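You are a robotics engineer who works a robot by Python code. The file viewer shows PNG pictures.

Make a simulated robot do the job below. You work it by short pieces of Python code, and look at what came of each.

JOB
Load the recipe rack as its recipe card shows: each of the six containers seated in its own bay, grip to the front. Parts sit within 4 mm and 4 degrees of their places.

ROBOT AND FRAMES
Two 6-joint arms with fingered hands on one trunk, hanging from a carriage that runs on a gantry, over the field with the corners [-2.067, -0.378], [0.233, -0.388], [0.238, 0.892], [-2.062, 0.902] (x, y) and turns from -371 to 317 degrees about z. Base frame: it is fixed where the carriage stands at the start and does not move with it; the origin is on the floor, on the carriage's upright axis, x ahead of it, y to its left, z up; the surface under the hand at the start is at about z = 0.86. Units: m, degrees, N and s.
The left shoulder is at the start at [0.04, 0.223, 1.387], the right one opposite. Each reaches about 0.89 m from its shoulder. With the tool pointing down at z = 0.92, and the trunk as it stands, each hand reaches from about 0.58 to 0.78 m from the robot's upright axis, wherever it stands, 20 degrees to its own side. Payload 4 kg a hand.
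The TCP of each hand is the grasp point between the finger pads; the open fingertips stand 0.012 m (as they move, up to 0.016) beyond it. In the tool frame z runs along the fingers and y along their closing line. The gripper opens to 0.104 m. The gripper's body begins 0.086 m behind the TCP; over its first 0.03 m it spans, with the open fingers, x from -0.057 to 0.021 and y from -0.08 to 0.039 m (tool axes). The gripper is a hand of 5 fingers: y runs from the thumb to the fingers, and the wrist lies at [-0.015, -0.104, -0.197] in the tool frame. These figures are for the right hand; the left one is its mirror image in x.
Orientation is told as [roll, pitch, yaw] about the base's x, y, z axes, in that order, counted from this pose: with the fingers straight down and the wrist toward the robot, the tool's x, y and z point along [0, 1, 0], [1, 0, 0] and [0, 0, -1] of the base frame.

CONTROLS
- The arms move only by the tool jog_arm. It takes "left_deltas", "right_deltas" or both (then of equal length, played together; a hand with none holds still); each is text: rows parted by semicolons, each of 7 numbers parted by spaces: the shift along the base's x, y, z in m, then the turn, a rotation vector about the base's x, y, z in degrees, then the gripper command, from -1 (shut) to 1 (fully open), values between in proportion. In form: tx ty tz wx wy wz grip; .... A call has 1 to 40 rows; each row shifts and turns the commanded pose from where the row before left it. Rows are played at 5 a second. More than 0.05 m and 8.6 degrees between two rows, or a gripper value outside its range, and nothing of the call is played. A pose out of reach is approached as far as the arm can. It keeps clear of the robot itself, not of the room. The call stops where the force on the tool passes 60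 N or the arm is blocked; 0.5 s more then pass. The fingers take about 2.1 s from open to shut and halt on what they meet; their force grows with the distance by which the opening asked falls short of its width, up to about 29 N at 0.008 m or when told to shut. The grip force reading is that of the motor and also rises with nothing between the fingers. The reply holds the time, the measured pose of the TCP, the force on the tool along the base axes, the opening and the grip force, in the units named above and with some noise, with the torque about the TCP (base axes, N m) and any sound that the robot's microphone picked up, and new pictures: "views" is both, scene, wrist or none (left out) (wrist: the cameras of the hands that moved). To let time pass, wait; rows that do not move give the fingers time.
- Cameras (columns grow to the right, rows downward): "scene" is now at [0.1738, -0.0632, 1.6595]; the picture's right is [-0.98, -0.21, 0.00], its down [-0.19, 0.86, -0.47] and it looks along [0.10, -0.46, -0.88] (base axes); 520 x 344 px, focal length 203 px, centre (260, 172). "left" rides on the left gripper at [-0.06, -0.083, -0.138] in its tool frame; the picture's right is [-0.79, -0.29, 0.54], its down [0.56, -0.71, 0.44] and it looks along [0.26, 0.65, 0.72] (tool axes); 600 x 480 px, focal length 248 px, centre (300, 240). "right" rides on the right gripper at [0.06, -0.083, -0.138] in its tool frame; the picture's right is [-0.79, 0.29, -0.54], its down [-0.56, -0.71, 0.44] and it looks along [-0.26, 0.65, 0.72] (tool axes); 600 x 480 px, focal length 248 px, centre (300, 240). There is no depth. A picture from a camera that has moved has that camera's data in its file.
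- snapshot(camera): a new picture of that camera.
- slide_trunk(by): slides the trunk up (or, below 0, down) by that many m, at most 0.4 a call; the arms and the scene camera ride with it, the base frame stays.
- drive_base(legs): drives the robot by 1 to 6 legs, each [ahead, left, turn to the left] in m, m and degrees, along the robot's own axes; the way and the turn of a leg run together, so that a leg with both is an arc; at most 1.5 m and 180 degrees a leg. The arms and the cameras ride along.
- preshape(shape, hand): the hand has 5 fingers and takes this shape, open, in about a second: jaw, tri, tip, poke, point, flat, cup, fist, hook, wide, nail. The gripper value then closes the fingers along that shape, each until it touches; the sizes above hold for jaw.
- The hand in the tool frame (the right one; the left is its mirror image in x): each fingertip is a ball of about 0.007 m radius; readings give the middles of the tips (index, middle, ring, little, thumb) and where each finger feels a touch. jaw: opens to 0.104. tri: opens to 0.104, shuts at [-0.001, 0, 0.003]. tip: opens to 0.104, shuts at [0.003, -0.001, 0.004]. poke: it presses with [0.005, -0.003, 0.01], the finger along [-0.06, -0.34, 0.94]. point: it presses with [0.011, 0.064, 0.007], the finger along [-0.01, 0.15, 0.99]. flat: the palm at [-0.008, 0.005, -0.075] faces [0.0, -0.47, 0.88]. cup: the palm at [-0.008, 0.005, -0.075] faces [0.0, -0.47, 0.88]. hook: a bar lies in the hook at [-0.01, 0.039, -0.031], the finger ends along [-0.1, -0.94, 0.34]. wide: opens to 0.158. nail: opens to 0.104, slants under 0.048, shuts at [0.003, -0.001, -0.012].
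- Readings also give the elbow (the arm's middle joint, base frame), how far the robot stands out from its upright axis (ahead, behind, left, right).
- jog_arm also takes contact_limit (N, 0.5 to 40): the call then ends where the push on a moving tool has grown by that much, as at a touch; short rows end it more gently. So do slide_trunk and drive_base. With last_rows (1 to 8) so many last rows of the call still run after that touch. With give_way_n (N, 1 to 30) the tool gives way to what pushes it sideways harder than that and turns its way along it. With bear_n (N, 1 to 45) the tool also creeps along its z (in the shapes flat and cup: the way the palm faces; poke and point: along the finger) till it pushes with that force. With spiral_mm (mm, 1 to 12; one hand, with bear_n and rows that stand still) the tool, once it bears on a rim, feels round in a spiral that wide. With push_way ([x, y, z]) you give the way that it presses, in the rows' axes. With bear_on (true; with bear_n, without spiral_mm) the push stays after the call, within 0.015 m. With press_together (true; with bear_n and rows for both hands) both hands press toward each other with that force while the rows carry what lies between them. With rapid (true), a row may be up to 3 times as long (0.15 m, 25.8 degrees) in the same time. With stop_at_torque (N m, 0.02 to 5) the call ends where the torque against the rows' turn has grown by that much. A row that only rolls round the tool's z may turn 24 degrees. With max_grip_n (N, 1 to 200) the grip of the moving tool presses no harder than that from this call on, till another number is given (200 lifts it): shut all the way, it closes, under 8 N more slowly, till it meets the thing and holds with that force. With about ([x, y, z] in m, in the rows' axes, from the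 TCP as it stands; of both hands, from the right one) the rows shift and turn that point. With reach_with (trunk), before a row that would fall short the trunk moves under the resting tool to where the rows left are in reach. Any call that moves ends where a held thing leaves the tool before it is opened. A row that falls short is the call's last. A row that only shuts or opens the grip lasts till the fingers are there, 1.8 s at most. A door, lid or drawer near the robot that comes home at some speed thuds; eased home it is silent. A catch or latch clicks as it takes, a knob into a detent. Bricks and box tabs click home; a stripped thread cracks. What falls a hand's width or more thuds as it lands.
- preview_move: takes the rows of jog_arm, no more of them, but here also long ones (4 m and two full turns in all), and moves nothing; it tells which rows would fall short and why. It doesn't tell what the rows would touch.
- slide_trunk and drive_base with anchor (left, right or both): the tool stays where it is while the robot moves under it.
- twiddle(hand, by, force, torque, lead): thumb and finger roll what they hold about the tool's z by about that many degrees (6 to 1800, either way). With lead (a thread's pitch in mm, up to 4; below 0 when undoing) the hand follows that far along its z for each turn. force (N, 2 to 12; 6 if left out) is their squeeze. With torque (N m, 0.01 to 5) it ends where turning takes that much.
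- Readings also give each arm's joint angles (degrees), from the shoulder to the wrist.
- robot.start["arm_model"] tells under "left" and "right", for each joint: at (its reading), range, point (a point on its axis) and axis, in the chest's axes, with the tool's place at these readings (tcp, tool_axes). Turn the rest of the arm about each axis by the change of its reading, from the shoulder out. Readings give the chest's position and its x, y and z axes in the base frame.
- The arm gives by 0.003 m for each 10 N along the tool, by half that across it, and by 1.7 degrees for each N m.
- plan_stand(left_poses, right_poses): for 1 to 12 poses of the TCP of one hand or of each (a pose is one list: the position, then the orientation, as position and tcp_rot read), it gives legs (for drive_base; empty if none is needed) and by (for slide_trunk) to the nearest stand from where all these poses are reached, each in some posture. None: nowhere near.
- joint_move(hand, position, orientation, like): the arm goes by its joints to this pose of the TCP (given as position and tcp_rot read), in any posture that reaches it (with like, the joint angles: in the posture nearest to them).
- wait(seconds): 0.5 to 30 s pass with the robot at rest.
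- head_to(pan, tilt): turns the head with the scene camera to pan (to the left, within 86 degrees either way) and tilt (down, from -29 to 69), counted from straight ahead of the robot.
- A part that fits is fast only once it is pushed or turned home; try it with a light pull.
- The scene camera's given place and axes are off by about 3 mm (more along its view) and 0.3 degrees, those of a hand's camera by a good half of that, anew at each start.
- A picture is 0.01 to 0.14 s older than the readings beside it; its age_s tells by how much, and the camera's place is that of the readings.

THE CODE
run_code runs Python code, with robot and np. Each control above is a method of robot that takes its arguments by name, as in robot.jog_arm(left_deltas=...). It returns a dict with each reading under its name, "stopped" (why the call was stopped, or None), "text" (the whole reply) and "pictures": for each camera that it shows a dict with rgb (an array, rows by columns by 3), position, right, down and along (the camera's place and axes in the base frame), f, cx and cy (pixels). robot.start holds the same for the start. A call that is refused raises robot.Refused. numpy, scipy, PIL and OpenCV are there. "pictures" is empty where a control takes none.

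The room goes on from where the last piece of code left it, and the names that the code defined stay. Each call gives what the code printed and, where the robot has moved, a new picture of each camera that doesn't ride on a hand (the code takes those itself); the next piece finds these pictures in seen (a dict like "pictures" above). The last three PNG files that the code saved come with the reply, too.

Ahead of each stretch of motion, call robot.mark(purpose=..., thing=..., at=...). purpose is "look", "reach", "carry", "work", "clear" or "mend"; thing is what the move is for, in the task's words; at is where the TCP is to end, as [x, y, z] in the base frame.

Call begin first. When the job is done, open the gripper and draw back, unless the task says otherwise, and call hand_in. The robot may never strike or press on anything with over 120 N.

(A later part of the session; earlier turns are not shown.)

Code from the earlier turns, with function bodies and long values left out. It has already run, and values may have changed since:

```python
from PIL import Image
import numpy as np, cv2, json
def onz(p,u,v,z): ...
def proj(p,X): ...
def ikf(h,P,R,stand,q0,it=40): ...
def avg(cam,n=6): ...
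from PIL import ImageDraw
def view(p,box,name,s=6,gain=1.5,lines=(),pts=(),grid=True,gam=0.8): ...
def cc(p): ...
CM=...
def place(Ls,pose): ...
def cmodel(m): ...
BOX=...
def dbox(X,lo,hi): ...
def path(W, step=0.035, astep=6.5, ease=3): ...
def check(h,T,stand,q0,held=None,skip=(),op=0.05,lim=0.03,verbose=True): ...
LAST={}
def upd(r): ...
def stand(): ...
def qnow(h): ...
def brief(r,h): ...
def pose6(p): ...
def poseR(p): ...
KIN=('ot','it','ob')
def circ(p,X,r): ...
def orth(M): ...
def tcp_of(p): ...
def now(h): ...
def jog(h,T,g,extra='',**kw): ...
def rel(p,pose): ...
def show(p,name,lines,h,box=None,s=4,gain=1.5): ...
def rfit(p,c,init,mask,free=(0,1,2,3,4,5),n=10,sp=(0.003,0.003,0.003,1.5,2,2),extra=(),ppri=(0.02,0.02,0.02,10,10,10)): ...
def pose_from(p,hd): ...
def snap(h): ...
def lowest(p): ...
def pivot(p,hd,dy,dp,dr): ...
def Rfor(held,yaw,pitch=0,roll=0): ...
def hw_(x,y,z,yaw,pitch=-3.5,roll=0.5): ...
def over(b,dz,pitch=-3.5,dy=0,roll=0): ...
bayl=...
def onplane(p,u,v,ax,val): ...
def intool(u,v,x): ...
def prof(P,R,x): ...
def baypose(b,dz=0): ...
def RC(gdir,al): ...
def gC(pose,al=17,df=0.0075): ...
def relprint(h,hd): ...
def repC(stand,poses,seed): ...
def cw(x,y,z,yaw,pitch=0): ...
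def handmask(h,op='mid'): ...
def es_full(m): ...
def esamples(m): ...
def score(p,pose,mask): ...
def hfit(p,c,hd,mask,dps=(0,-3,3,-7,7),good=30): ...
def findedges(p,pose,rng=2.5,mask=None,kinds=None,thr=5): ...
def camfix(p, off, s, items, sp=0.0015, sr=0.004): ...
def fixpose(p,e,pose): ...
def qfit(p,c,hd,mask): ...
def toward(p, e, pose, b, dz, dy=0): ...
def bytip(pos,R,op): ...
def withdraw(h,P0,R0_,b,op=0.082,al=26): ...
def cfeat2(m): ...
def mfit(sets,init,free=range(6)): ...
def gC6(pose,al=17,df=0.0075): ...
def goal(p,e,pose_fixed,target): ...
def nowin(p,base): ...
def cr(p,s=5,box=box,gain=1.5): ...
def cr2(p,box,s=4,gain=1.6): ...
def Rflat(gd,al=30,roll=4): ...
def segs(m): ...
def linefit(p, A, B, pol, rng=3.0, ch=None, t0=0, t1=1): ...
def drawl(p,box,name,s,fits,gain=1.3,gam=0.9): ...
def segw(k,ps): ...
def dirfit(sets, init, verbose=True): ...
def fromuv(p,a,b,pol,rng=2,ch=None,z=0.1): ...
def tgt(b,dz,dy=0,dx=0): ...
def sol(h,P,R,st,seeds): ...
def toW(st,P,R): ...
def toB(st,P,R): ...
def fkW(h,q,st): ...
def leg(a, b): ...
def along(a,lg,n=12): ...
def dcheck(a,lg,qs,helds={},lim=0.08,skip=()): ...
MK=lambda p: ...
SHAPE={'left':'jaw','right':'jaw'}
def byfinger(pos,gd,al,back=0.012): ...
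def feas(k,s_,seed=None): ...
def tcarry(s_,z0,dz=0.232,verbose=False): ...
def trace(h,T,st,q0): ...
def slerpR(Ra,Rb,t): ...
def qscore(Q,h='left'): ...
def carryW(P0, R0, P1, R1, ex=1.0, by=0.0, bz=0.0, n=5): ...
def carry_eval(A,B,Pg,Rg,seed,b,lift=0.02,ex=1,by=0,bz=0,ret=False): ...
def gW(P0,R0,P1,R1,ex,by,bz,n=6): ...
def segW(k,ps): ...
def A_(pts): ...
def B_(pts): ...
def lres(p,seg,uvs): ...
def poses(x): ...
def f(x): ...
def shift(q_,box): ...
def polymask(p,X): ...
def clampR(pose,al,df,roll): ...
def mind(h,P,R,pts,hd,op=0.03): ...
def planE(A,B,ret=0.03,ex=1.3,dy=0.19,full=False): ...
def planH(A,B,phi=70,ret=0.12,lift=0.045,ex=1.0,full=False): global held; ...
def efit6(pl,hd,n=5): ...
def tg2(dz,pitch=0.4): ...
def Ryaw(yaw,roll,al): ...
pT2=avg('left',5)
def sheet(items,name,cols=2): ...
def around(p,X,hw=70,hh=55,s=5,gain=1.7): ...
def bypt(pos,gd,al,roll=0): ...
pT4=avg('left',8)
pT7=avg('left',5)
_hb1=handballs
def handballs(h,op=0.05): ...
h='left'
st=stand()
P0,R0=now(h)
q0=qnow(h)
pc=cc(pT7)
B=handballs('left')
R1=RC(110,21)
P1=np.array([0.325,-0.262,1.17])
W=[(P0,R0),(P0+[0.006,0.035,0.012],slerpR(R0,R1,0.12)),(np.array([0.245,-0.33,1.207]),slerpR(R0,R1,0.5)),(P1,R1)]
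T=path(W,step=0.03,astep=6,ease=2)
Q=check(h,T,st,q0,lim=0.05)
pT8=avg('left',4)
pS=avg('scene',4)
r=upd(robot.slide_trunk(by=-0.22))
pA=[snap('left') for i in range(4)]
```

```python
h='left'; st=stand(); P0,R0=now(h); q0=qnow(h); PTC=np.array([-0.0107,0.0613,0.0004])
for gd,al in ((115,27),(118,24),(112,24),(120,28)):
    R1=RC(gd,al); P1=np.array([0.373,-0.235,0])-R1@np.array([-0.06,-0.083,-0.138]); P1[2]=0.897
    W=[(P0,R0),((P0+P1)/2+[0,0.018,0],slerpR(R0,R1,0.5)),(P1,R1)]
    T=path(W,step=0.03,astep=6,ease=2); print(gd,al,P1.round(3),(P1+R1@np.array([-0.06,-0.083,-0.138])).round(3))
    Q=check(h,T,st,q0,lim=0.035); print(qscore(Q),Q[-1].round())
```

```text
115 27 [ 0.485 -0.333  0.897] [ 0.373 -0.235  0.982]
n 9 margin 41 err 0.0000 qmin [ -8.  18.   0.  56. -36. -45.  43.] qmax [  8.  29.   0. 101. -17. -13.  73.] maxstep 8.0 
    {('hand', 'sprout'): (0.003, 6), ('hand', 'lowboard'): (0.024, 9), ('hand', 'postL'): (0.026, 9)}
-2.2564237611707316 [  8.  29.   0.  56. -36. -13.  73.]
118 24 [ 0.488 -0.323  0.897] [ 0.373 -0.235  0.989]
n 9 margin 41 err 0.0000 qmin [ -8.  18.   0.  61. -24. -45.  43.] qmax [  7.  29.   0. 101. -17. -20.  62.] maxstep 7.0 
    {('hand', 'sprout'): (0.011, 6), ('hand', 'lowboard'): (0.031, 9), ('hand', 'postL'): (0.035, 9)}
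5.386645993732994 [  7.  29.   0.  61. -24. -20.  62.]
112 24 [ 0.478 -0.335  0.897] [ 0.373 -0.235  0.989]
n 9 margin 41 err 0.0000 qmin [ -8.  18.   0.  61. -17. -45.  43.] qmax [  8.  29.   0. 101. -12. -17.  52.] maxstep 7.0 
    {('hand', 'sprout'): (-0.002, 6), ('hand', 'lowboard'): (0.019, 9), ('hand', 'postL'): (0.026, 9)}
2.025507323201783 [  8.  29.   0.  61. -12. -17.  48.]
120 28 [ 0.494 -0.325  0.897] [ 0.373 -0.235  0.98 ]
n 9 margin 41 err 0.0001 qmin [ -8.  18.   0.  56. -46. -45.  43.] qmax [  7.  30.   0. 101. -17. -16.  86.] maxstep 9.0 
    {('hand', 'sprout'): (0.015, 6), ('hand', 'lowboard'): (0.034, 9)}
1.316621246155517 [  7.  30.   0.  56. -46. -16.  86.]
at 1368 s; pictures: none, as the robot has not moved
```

```python
R1=RC(118,24); P1=np.array([0.488,-0.323,0.898])
W=[(P0,R0),(np.array([0.42,-0.268,0.922]),slerpR(R0,R1,0.5)),(np.array([0.472,-0.295,0.905]),slerpR(R0,R1,0.85)),(P1,R1)]
T=path(W,step=0.03,astep=6,ease=2); Q=check(h,T,st,q0,lim=0.035)
robot.mark(purpose='look',thing='bean sprouts container, to see what props it up',at=P1.tolist())
r=jog(h,T,-1)
pA=[snap('left') for i in range(4)]
view(cc(pA[0]),(260,0,600,300),'a.png',4,1.7,sum([place(cmodel(CM),baypose(b)) for b in (4,5)],[]))
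view(cc(pA[0]),(260,0,600,300),'b.png',5,1.8)
```

```text
n 9 margin 41 err 0.0000 qmin [ -9.  18.   0.  61. -24. -45.  43.] qmax [  7.  31.   0. 101. -17. -21.  62.] maxstep 8.0 
    {('hand', 'sprout'): (0.025, 6), ('hand', 'lowboard'): (0.032, 9)}
stopped None | t 1371.3 {'position': [0.4881, -0.3249, 0.8988], 'tcp_rot': [0.0, -24.1, -62.0], 'contact_force': [0.0, 1.3, 0.5], 'wrist_torque': [-0.02, 0.0, 0.0], 'opening': 0.0961, 'grip_force': 0.0, 'shape': 'point', 'fingertips': [[-0.0107, 0.0613, 0.0004], [0.01, -0.0071, -0.0576], [0.0261, -0.0099, -0.0627], [0.0424, -0.0106, -0.0666], [-0.0186, 0.0315, -0.0279]], 'joint angles': [7.3, 29.3, 0.0, 60.7, -23.8, -20.2, 62.2], "joints allow a turn about the tool's z of": [10.0, -110.0]}
["left joints allow a turn about the tool's z of: [10.0, -110.0]"]
  at [ 0.487  -0.3245  0.9003] [  0.0839 -24.1174 -62.2501] off [-0.001  -0.0015  0.0023] [-0.0679 -0.1226 -0.2159]
at 1374 s; pictures: scene, a.png, b.png
```

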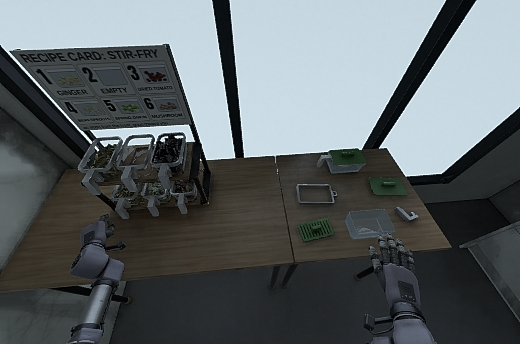

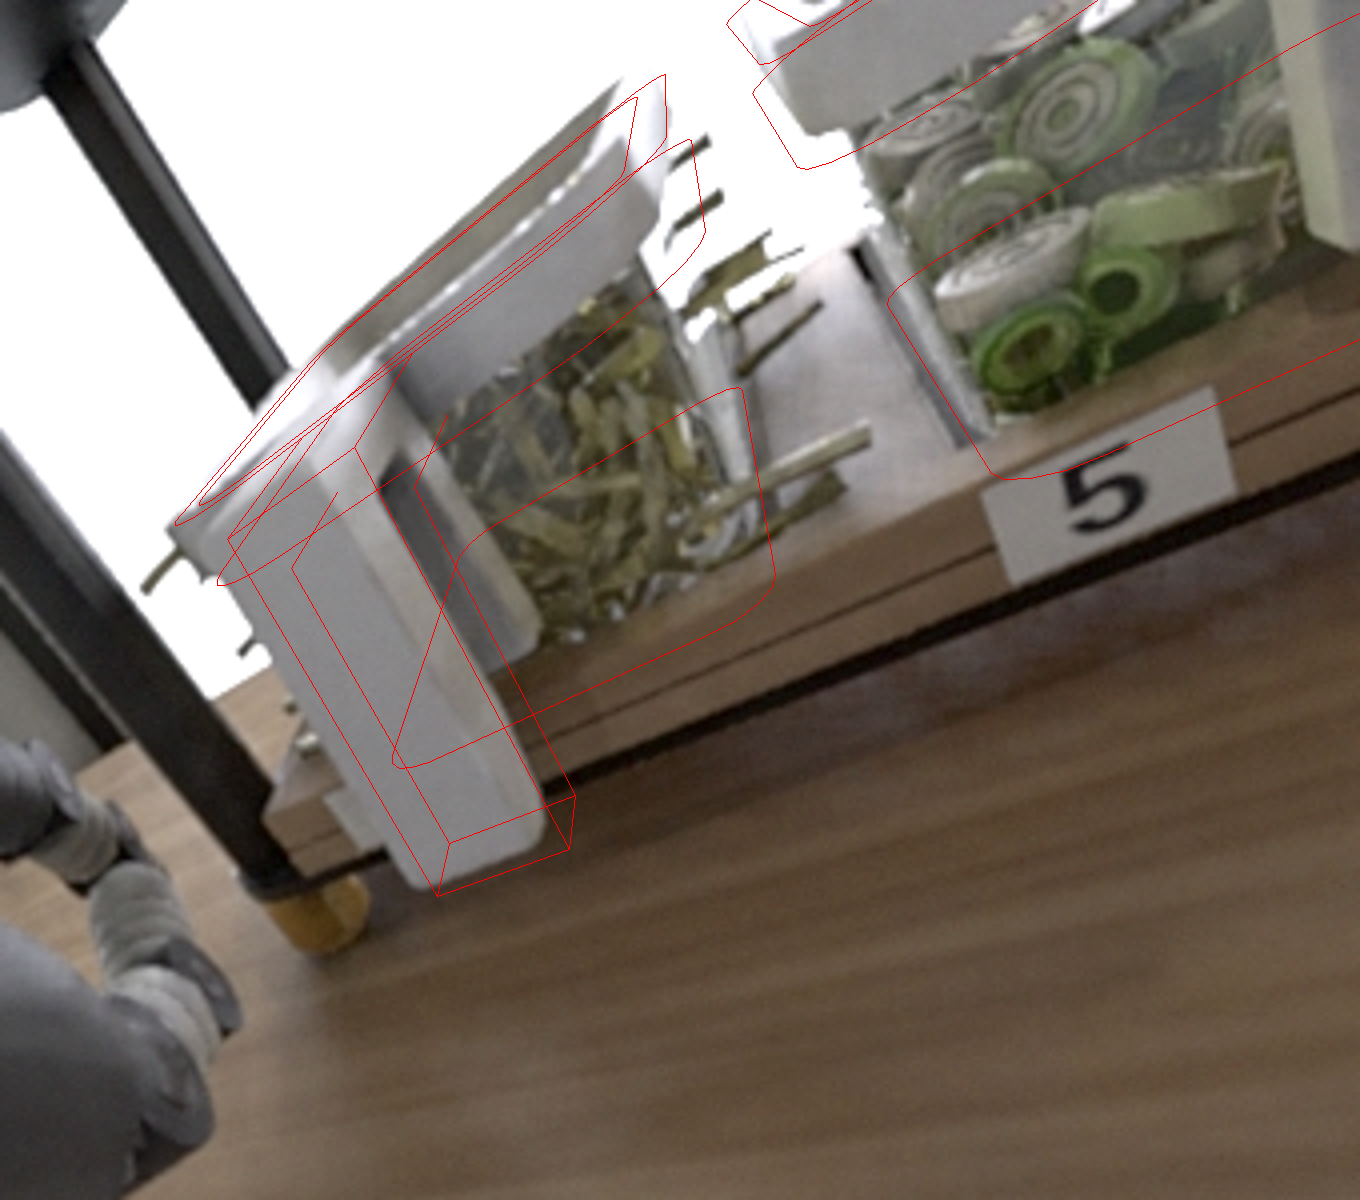

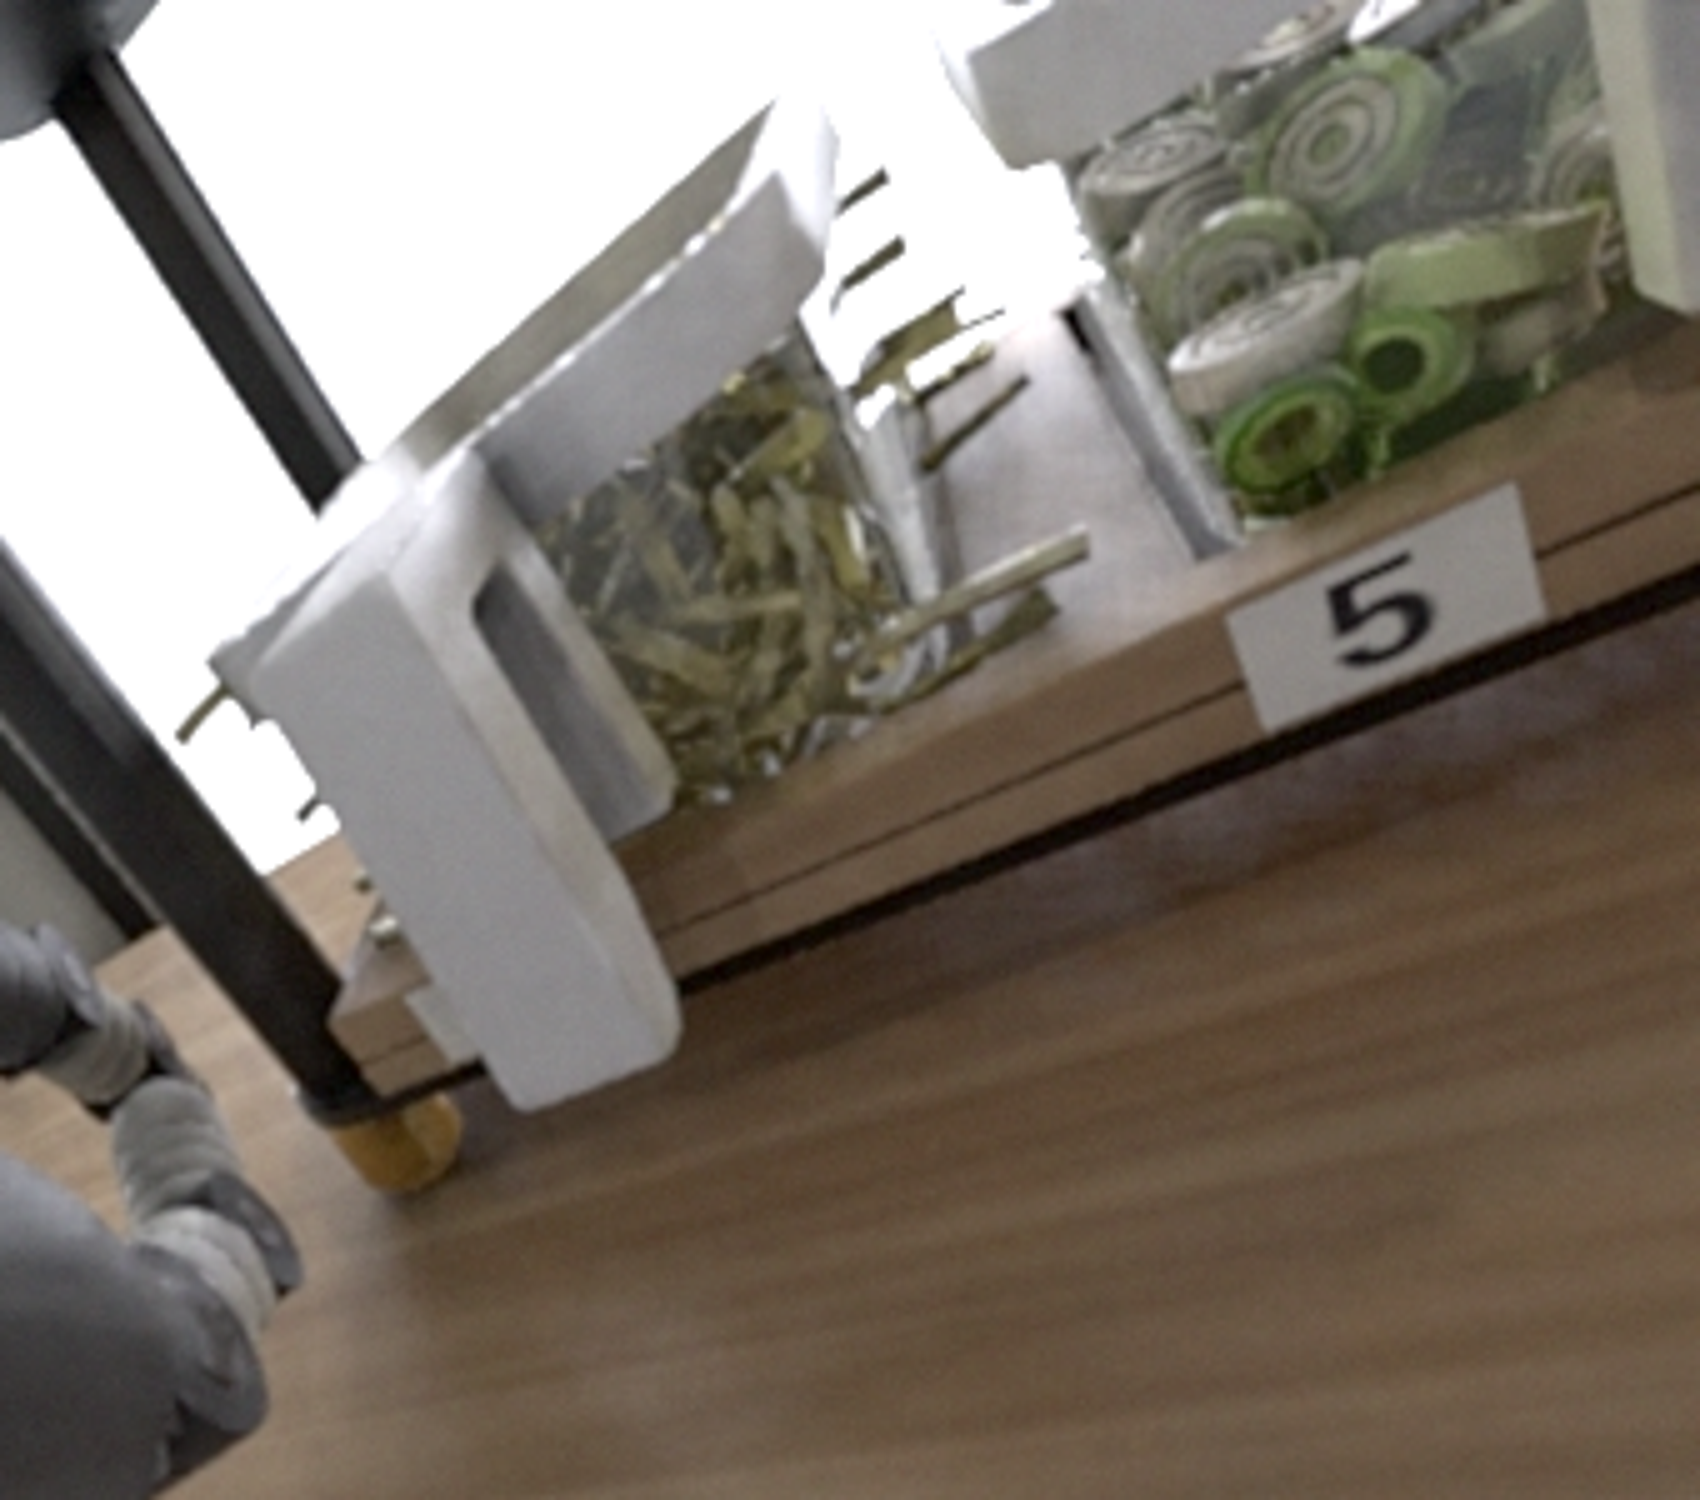

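```python
def rect(p,target,fov_w=0.16,fov_h=0.1,W_=900,gain=1.7,lines=(),up=(0,0,1)):
    # upright virtual view toward target; fov in m at the target's distance
    t=np.array(target)-p['position']; D=np.linalg.norm(t); a=t/D; r_=np.cross(a,up); r_/=np.linalg.norm(r_); d_=np.cross(a,r_)
    f=W_*D/fov_w; H_=int(W_*fov_h/fov_w); uu,vv=np.meshgrid(np.arange(W_)+0.5-W_/2,np.arange(H_)+0.5-H_/2)
    X=p['position']+(a+uu[...,None]/f*r_+vv[...,None]/f*d_).reshape(-1,3); uv=proj(p,X).reshape(H_,W_,2).astype(np.float32)-0.5
    im=cv2.remap(p['rgb'],uv[...,0],uv[...,1],cv2.INTER_CUBIC); im=(255*np.clip(im/255*gain,0,1)**0.8).astype(np.uint8)
    v=dict(position=p['position'],right=r_,down=d_,along=a,f=f,cx=W_/2,cy=H_/2,rgb=im,cam='virt')
    if lines:
        I=Image.fromarray(im); dr=ImageDraw.Draw(I)
        for L in lines:
            col=(255,0,0)
            if isinstance(L,tuple): L,col=L
            dr.line([tuple(x) for x in proj(v,np.array(L))],fill=col,width=1)
        v['rgb']=np.array(I)
    return v
import time
pB=[]
for i in range(6):
    pB.append(snap('left')); time.sleep(0.6)
ref=cc(pB[0])
def same(p,ref): q=dict(ref); q['rgb']=p['rgb']; return q
sheet([rect(same(p,ref),[0.385,-0.44,0.935],0.11,0.085,640)['rgb'] for p in pB],'a.png',3)
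m=np.mean([p['rgb'] for p in pB],0); sd=np.std([p['rgb'].astype(float).mean(2) for p in pB],0)
Image.fromarray(np.clip(sd*10,0,255).astype(np.uint8)).crop((260,0,600,300)).resize((1360,1200)).save('b.png')
```

```text
at 1385 s; pictures: a.png, b.png
```

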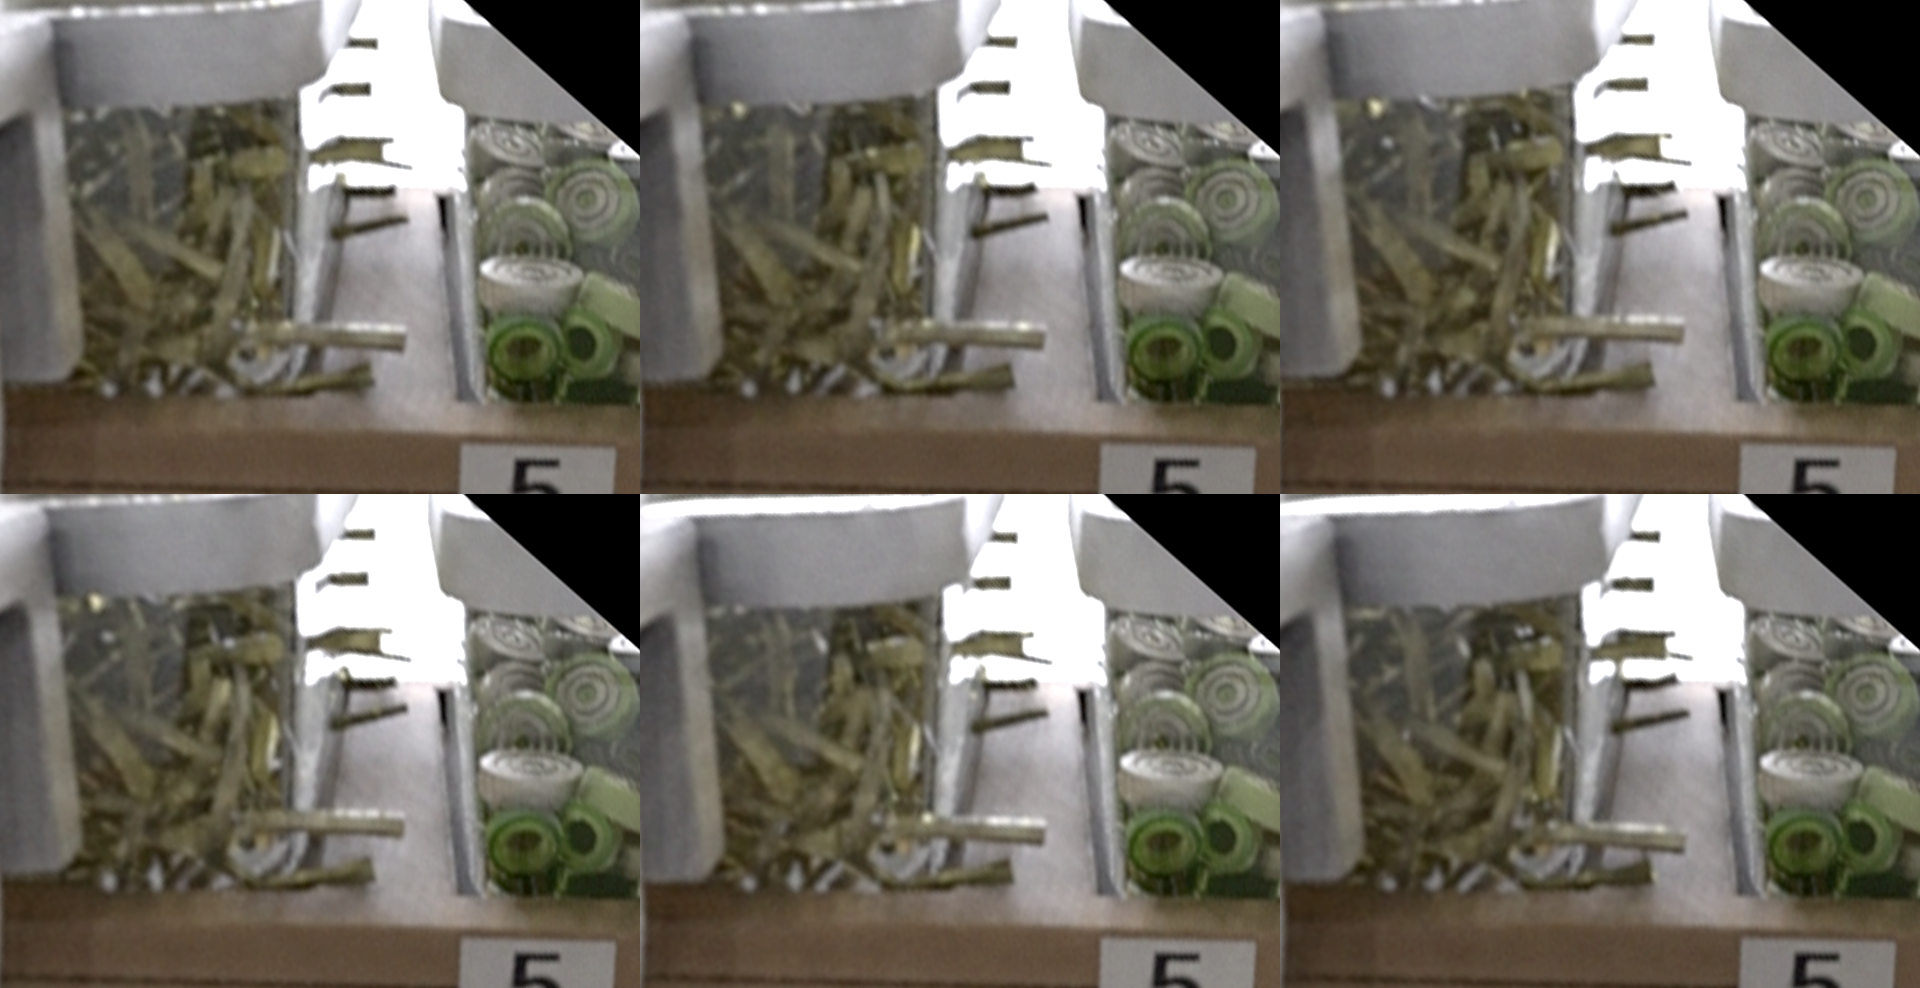

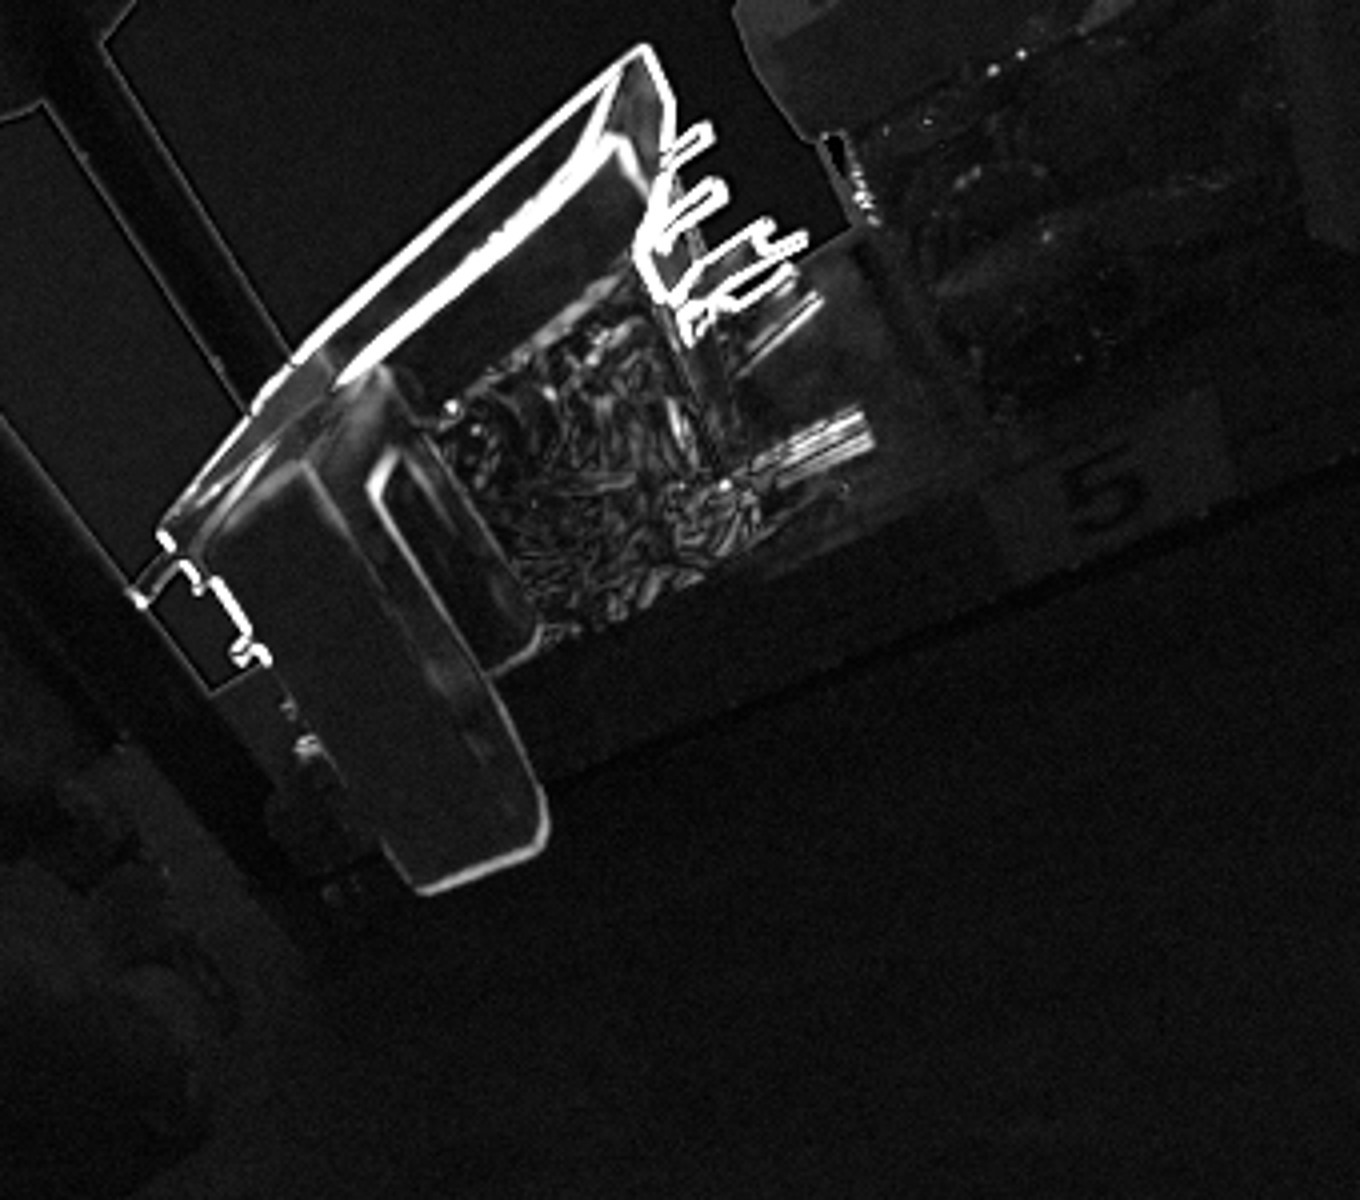

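```python
pm=dict(ref); pm['rgb']=np.mean([p['rgb'] for p in pB],0).round().astype(np.uint8)
for k in ['position','right','down','along']: pm[k]=np.mean([cc(p)[k] for p in pB+pA],0)
Ls=sum([place(cmodel(CM),baypose(b)) for b in (4,5)],[])+bayl((4,5))
v=rect(pm,[0.41,-0.43,0.935],0.24,0.13,1700,lines=Ls); Image.fromarray(v['rgb']).save('a.png')
v=rect(pm,[0.41,-0.43,0.935],0.24,0.13,1700); Image.fromarray(v['rgb']).save('b.png')
print(KIN)
```

```text
('ot', 'it', 'ob')
at 1385 s; pictures: a.png, b.png
```

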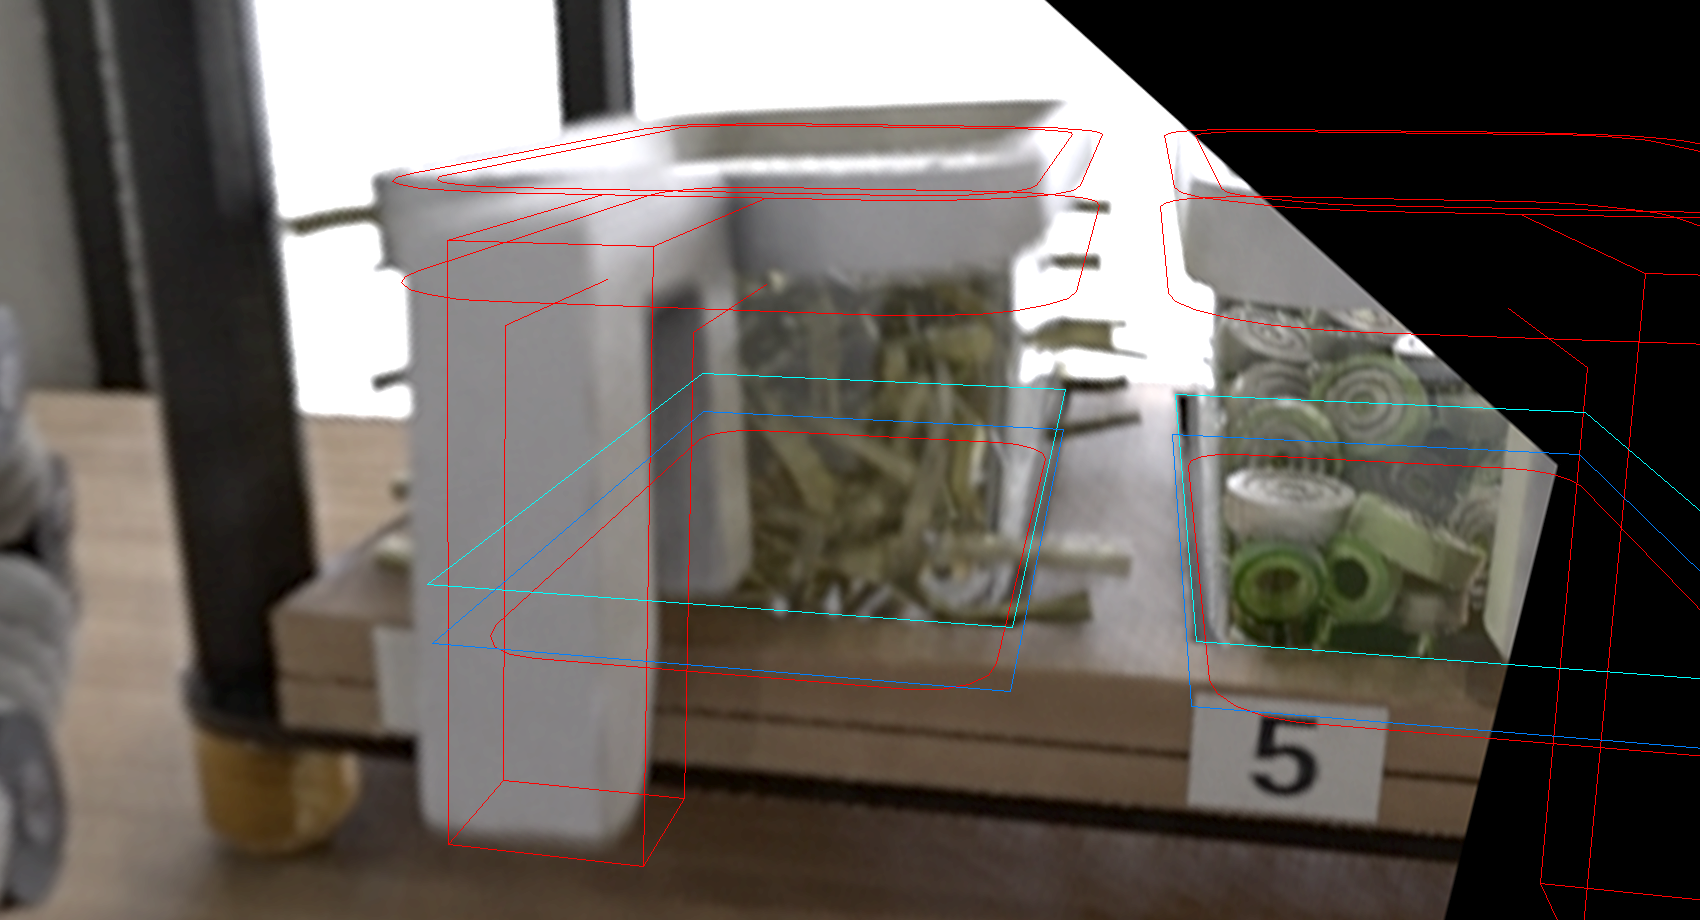

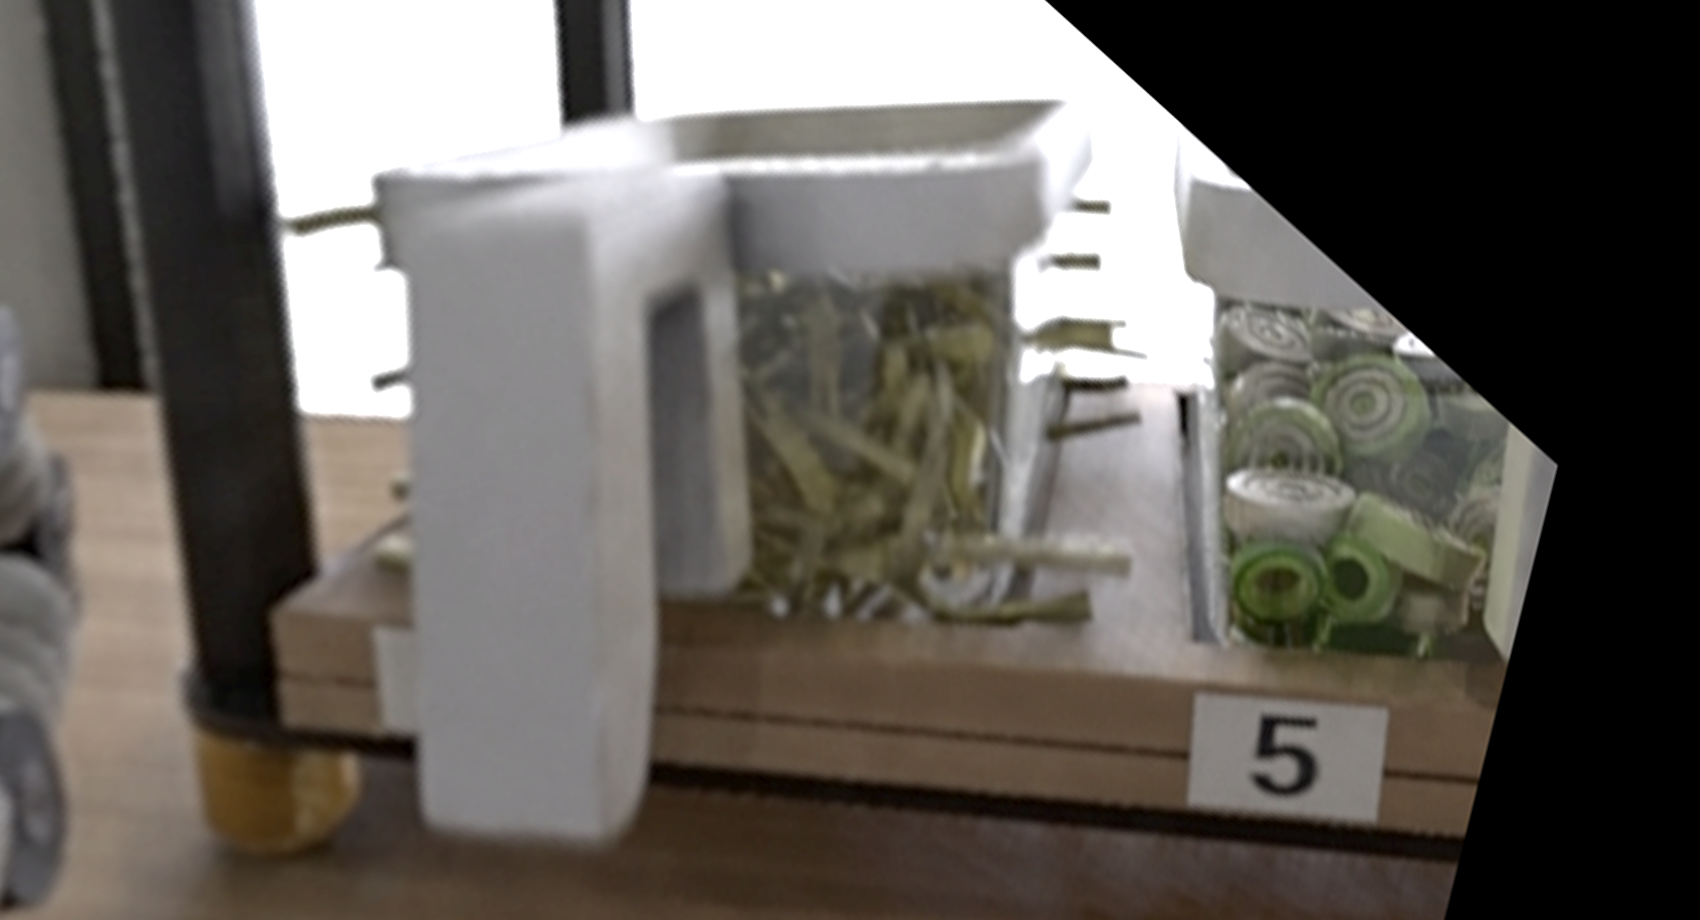

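```python
vB=rect(pm,[0.41,-0.43,0.935],0.24,0.13,1700)
for n,(u,v_) in dict(lowtip=(1088,605),lowmid=(1010,613),lowroot=(945,607),uptip=(1130,563),uproot=(960,548),mid_tip=(1138,417),mid_root=(1052,434),back_tip=(1125,383),back_root=(1065,384)).items():
    print(n,[onz(vB,u,v_,z).round(4).tolist() for z in (0.9125,0.917,0.922)])
p3=cc(pT8); p4=cc(pT4)
its=[]
for p in (p3,p4,cc(pT2),cc(pT7)):
    Lr=[(np.array([onz(vB,u,v_,z) for z in (0.9105,0.93)]),c) for (u,v_),c in (((1088,605),(255,0,0)),((1130,563),(0,255,0)))]
    its.append(rect(p,[0.38,-0.437,0.915],0.09,0.07,700,2.0,Lr+bayl((4,5))[::2])['rgb'])
sheet(its,'a.png')
```

```text
lowtip [[0.376, -0.4379, 0.9125], [0.3759, -0.4265, 0.917], [0.3757, -0.4139, 0.922]]
lowmid [[0.387, -0.4326, 0.9125], [0.3862, -0.4216, 0.917], [0.3853, -0.4093, 0.922]]
lowroot [[0.3965, -0.4332, 0.9125], [0.3952, -0.4221, 0.917], [0.3937, -0.4098, 0.922]]
uptip [[0.3701, -0.457, 0.9125], [0.3703, -0.4446, 0.917], [0.3704, -0.4308, 0.922]]
uproot [[0.3973, -0.4589, 0.9125], [0.3959, -0.4464, 0.917], [0.3944, -0.4325, 0.922]]
mid_tip [[0.3691, -0.5505, 0.9125], [0.3693, -0.5329, 0.917], [0.3695, -0.5132, 0.922]]
mid_root [[0.3867, -0.5328, 0.9125], [0.3859, -0.5161, 0.917], [0.385, -0.4976, 0.922]]
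back_tip [[0.3722, -0.5829, 0.9125], [0.3722, -0.5634, 0.917], [0.3723, -0.5418, 0.922]]
back_root [[0.3862, -0.5791, 0.9125], [0.3855, -0.5599, 0.917], [0.3846, -0.5385, 0.922]]
at 1385 s; pictures: a.png
```

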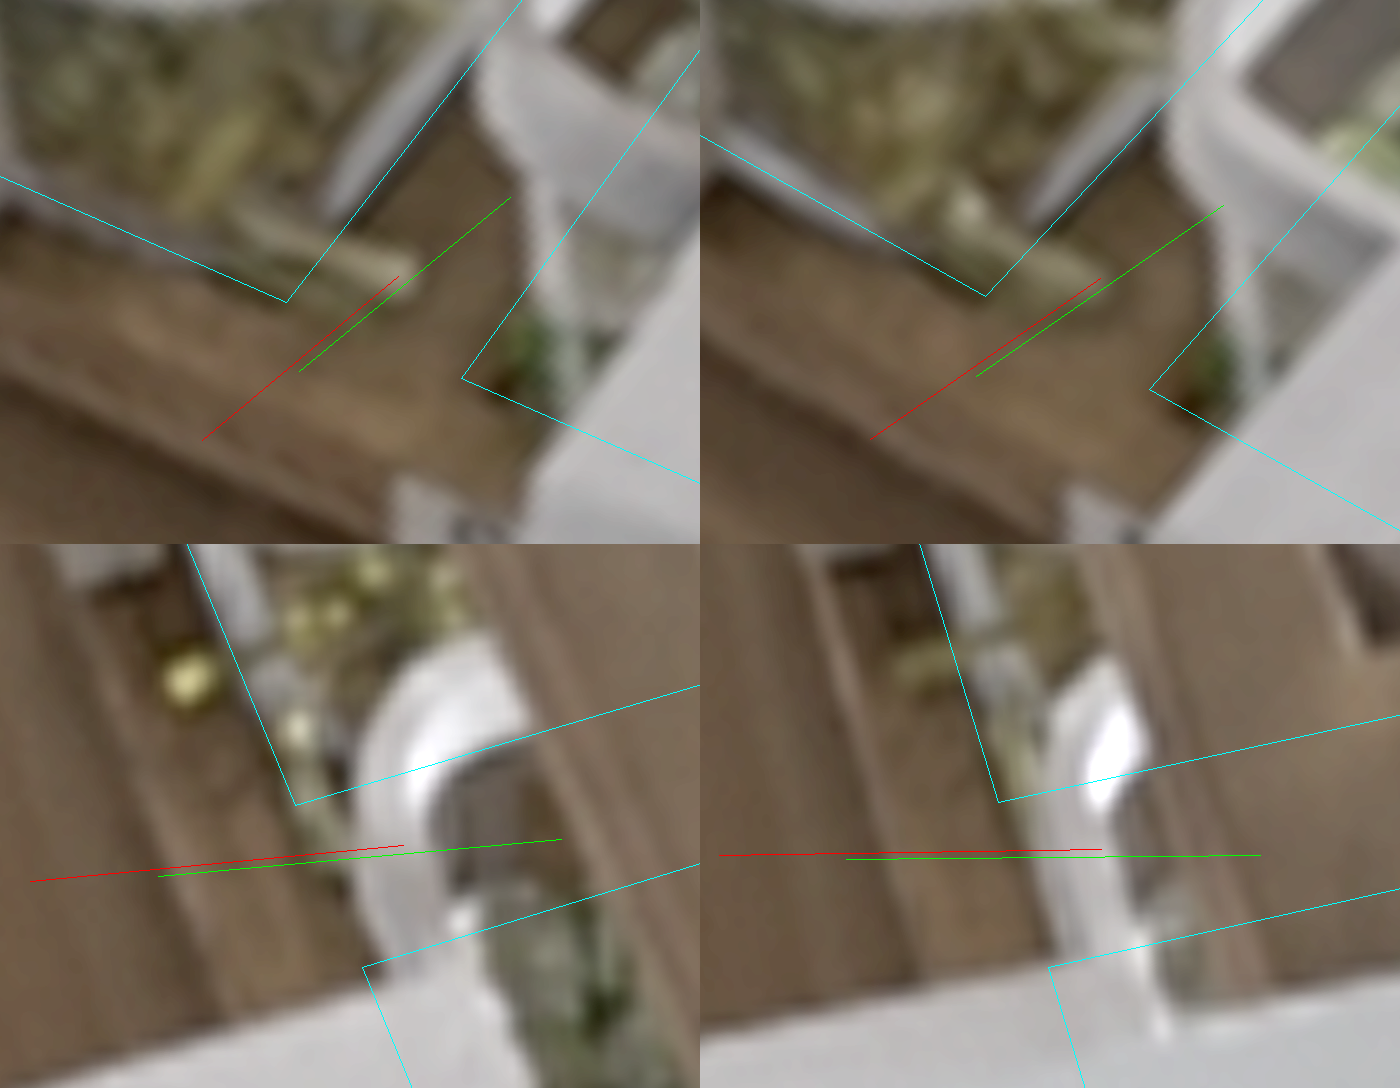

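```python
def drr(Y,a,b,r):
    q=np.abs(Y[:,:2])-np.c_[a-r+0*Y[:,0],b-r+0*Y[:,0]]; return np.linalg.norm(np.maximum(q,0),axis=1)+np.minimum(q.max(1),0)-r
def dfine(X,pose):
    Y=(X-np.array(pose[:3]))@poseR(pose6(pose)); z=Y[:,2]; H=CM['H']
    def ext(d,z0,z1): w=np.c_[d,np.maximum(z0-z,z-z1)]; return np.linalg.norm(np.maximum(w,0),axis=1)+np.minimum(w.max(1),0)
    t=np.clip(z/H,0,1)
    body=ext(drr(Y,0.0715+0.005*t,0.0425+0.005*t,0.014),0,H); rim=ext(drr(Y,CM['L']/2,CM['W']/2,CM['r']),H-0.0135,H)
    hd=np.minimum(dbox(Y,[0.075,-0.0115,0.062],[0.13,0.0115,H]),np.minimum(dbox(Y,[0.113,-0.0115,0.008],[0.139,0.0115,H]),dbox(Y,[0.07,-0.0115,0.018],[0.092,0.0115,H])))
    return dict(body=body,rim=rim,handle=hd)
SPR=[0.433,-0.505,0.8998,89.0,0.5,0]; 
for rl in (2.6,-2.6):
    Rr=poseR([0,0,0,89.0,0.5,rl]); print(rl,(Rr@np.array([0,0.05,0])).round(4))
def finecl(h,P,R,conts,skip=0):
    B=handballs(h); X=B[:,:3]@R.T+P; out={}
    for n,ps in conts.items():
        for k,d in dfine(X,ps).items(): d=(d-B[:,3])[skip:]; out[n+k]=(round(float(d.min()),4),int(d.argmin())+skip)
    for n in ('table','lowboard','upboard','postL'):
        d=(dbox(X,*BOX[n])-B[:,3])[skip:]; out[n]=(round(float(d.min()),4),int(d.argmin())+skip)
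    return out
SPR=[0.433,-0.505,0.8998,89.0,0.5,2.6]
conts={'S':SPR,'O':baypose(5,0.001)}
st=stand()
for pos in ([0.360,-0.431,0.919],[0.386,-0.433,0.919]):
  for gd in (100,108,116,124):
    for al in (18,26):
        P,R=bypt(pos,gd,al); o=finecl('left',P,R,conts); q,e,_,_=ikf('left',P,R,st,[16,14,0,66,-23,-38,47])
        print(pos[0],gd,al,'q6',q[5].round(),{k:v for k,v in o.items() if v[0]<0.012})
```

```text
2.6 [-0.0499  0.0009  0.0023]
-2.6 [-0.0499  0.0009 -0.0023]
0.36 100 18 q6 -31.0 {'Shandle': (0.0083, 25), 'Obody': (-0.0014, 0), 'Orim': (0.0072, 3), 'Ohandle': (0.0053, 34), 'lowboard': (0.0035, 0)}
0.36 100 26 q6 -17.0 {'Shandle': (0.0084, 27), 'Obody': (-0.0012, 0), 'Orim': (0.0113, 3), 'Ohandle': (0.0051, 34), 'lowboard': (0.0038, 0)}
0.36 108 18 q6 -33.0 {'Obody': (-0.0013, 0), 'Orim': (0.0062, 4), 'Ohandle': (-0.0027, 35), 'lowboard': (0.0035, 0)}
0.36 108 26 q6 -19.0 {'Obody': (-0.0012, 0), 'Orim': (0.0102, 3), 'Ohandle': (-0.0031, 34), 'lowboard': (0.0038, 0)}
0.36 116 18 q6 -36.0 {'Obody': (-0.0012, 0), 'Orim': (0.0045, 4), 'Ohandle': (-0.0101, 34), 'lowboard': (0.0035, 0)}
0.36 116 26 q6 -25.0 {'Obody': (-0.0011, 0), 'Orim': (0.0091, 3), 'Ohandle': (-0.0107, 34), 'lowboard': (0.0038, 0)}
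0.36 124 18 q6 -41.0 {'Obody': (-0.001, 0), 'Orim': (0.0027, 4), 'Ohandle': (-0.0169, 34), 'lowboard': (0.0035, 0)}
0.36 124 26 q6 -32.0 {'Obody': (-0.0009, 0), 'Orim': (0.0072, 4), 'Ohandle': (-0.0177, 34), 'lowboard': (0.0038, 0)}
0.386 100 18 q6 -30.0 {'Sbody': (0.0019, 0), 'Srim': (0.0107, 4), 'Shandle': (-0.0152, 25), 'lowboard': (0.0035, 0)}
0.386 100 26 q6 -16.0 {'Sbody': (0.0022, 0), 'Shandle': (-0.0115, 27), 'lowboard': (0.0038, 0)}
0.386 108 18 q6 -31.0 {'Sbody': (0.0016, 0), 'Srim': (0.0118, 3), 'Shandle': (-0.0077, 25), 'lowboard': (0.0035, 0)}
0.386 108 26 q6 -17.0 {'Sbody': (0.0018, 0), 'Shandle': (-0.0052, 27), 'lowboard': (0.0038, 0)}
0.386 116 18 q6 -34.0 {'Sbody': (0.0012, 0), 'Shandle': (0.0033, 25), 'Ohandle': (0.01, 35), 'lowboard': (0.0035, 0)}
0.386 116 26 q6 -23.0 {'Sbody': (0.0015, 0), 'Shandle': (0.0052, 27), 'Ohandle': (0.0093, 35), 'lowboard': (0.0038, 0)}
0.386 124 18 q6 -39.0 {'Sbody': (0.0008, 0), 'Ohandle': (-0.0023, 36), 'lowboard': (0.0035, 0)}
0.386 124 26 q6 -30.0 {'Sbody': (0.0011, 0), 'Ohandle': (-0.0013, 36), 'lowboard': (0.0038, 0)}
at 1385 s; pictures: none, as the robot has not moved
```

```python
_hb2=handballs
def handballs(h,op=0.05):
    B=_hb2(h,op)
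    if SHAPE[h]=='point':
        s=1 if h=='left' else -1
        for i,w in zip(range(5),(1,0.8,0.6,0.45,0.3)): B[i,:3]+=w*np.array([0.0018*s,-0.0027,0.0018])
    return B
h='left'; st=stand(); P0,R0=now(h); q0=qnow(h)
A1=bypt([0.364,-0.345,0.935],106,20); A2=bypt([0.3615,-0.385,0.925],102,20); A3=bypt([0.3615,-0.415,0.920],102,20)
W=[(P0,R0),(np.array([0.47,-0.29,0.905]),slerpR(R0,A1[1],0.15)),(np.array([0.41,-0.268,0.913]),slerpR(R0,A1[1],0.6)),A1,A2,A3]
T1=path(W,step=0.022,astep=6,ease=2)
B0=bypt([0.3615,-0.4315,0.9192],102,20); B1=bypt([0.366,-0.434,0.9192],104,20); B2=bypt([0.377,-0.434,0.9192],111,20); B3=bypt([0.389,-0.4335,0.9192],119,20)
T2=path([A3,B0,B1,B2,B3],step=0.003,astep=2.5,ease=1)
for T in (T1,T2):
    Q=check(h,T,st,q0,lim=-1); q0=Q[-1]; w={}
    for i,(P,R) in enumerate(T):
        for k,v in finecl(h,P,R,conts).items():
            if v[0]<w.get(k,(0.012,))[0]: w[k]=(v[0],v[1],i)
    print(w)
```

```text
n 13 margin 43 err 0.0001 qmin [ -8.  20.   0.  62. -23. -34.  25.] qmax [ 10.  31.   0.  90.  -0. -21.  62.] maxstep 7.0 
    {}
{'Ohandle': (0.0072, 33, 13), 'lowboard': (0.0021, 0, 13)}
n 14 margin 39 err 0.0000 qmin [ 10.  16.   0.  61. -29. -33.  23.] qmax [ 17.  20.   0.  73.  -0. -28.  55.] maxstep 5.0 
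    {}
{'Ohandle': (0.0047, 34, 4), 'lowboard': (0.0012, 0, 6), 'Obody': (0.0023, 0, 6), 'Shandle': (0.0048, 27, 11), 'Orim': (0.0084, 4, 7), 'Sbody': (-0.0008, 0, 14)}
at 1389 s; pictures: none, as the robot has not moved
```

```python
robot.mark(purpose='mend',thing='sprouts poking through the front corner of the bean sprouts container',at=A3[0].round(4).tolist())
r=jog(h,T1,-1,contact_limit=None) if False else jog(h,T1,-1)
pC=avg('left',3); pc=cc(pC); P,R=tcp_of(pC); tip=P+R@PTC; print('tip',tip.round(4),(np.array(LAST['left_position'])+R@PTC).round(4))
Ls=sum([place(cmodel(CM),ps) for ps in (SPR,baypose(5,0.001))],[])+bayl((4,5))[::2]+[(circ(pc,tip,0.007),(0,255,0))]
view(pc,(200,100,480,340),'a.png',5,1.8,Ls,pts=[[0.370,-0.435,0.9205],[0.376,-0.433,0.914]])
```

```text
stopped None | t 1392.5 {'position': [0.3621, -0.3536, 0.8987], 'tcp_rot': [-0.1, -19.9, -77.6], 'contact_force': [-0.5, 0.7, 0.2], 'wrist_torque': [-0.01, -0.01, 0.0], 'opening': 0.0961, 'grip_force': 0.0, 'shape': 'point', 'fingertips': [[-0.0107, 0.0613, 0.0004], [0.01, -0.0071, -0.0576], [0.0261, -0.0099, -0.0627], [0.0424, -0.0106, -0.0666], [-0.0186, 0.0315, -0.0279]], 'joint angles': [9.6, 20.4, 0.0, 72.8, -0.8, -28.7, 25.2], "joints allow a turn about the tool's z of": [100.0, -130.0]}
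["left joints allow a turn about the tool's z of: [100.0, -130.0]"]
  at [ 0.3602 -0.3537  0.8994] [ -0.0929 -19.9215 -77.7127] off [0.0003 0.0026 0.    ] [0.0584 0.1019 0.2556]
tip [ 0.3619 -0.4123  0.9198] [ 0.3639 -0.4123  0.9192]
at 1395 s; pictures: scene, a.png
```

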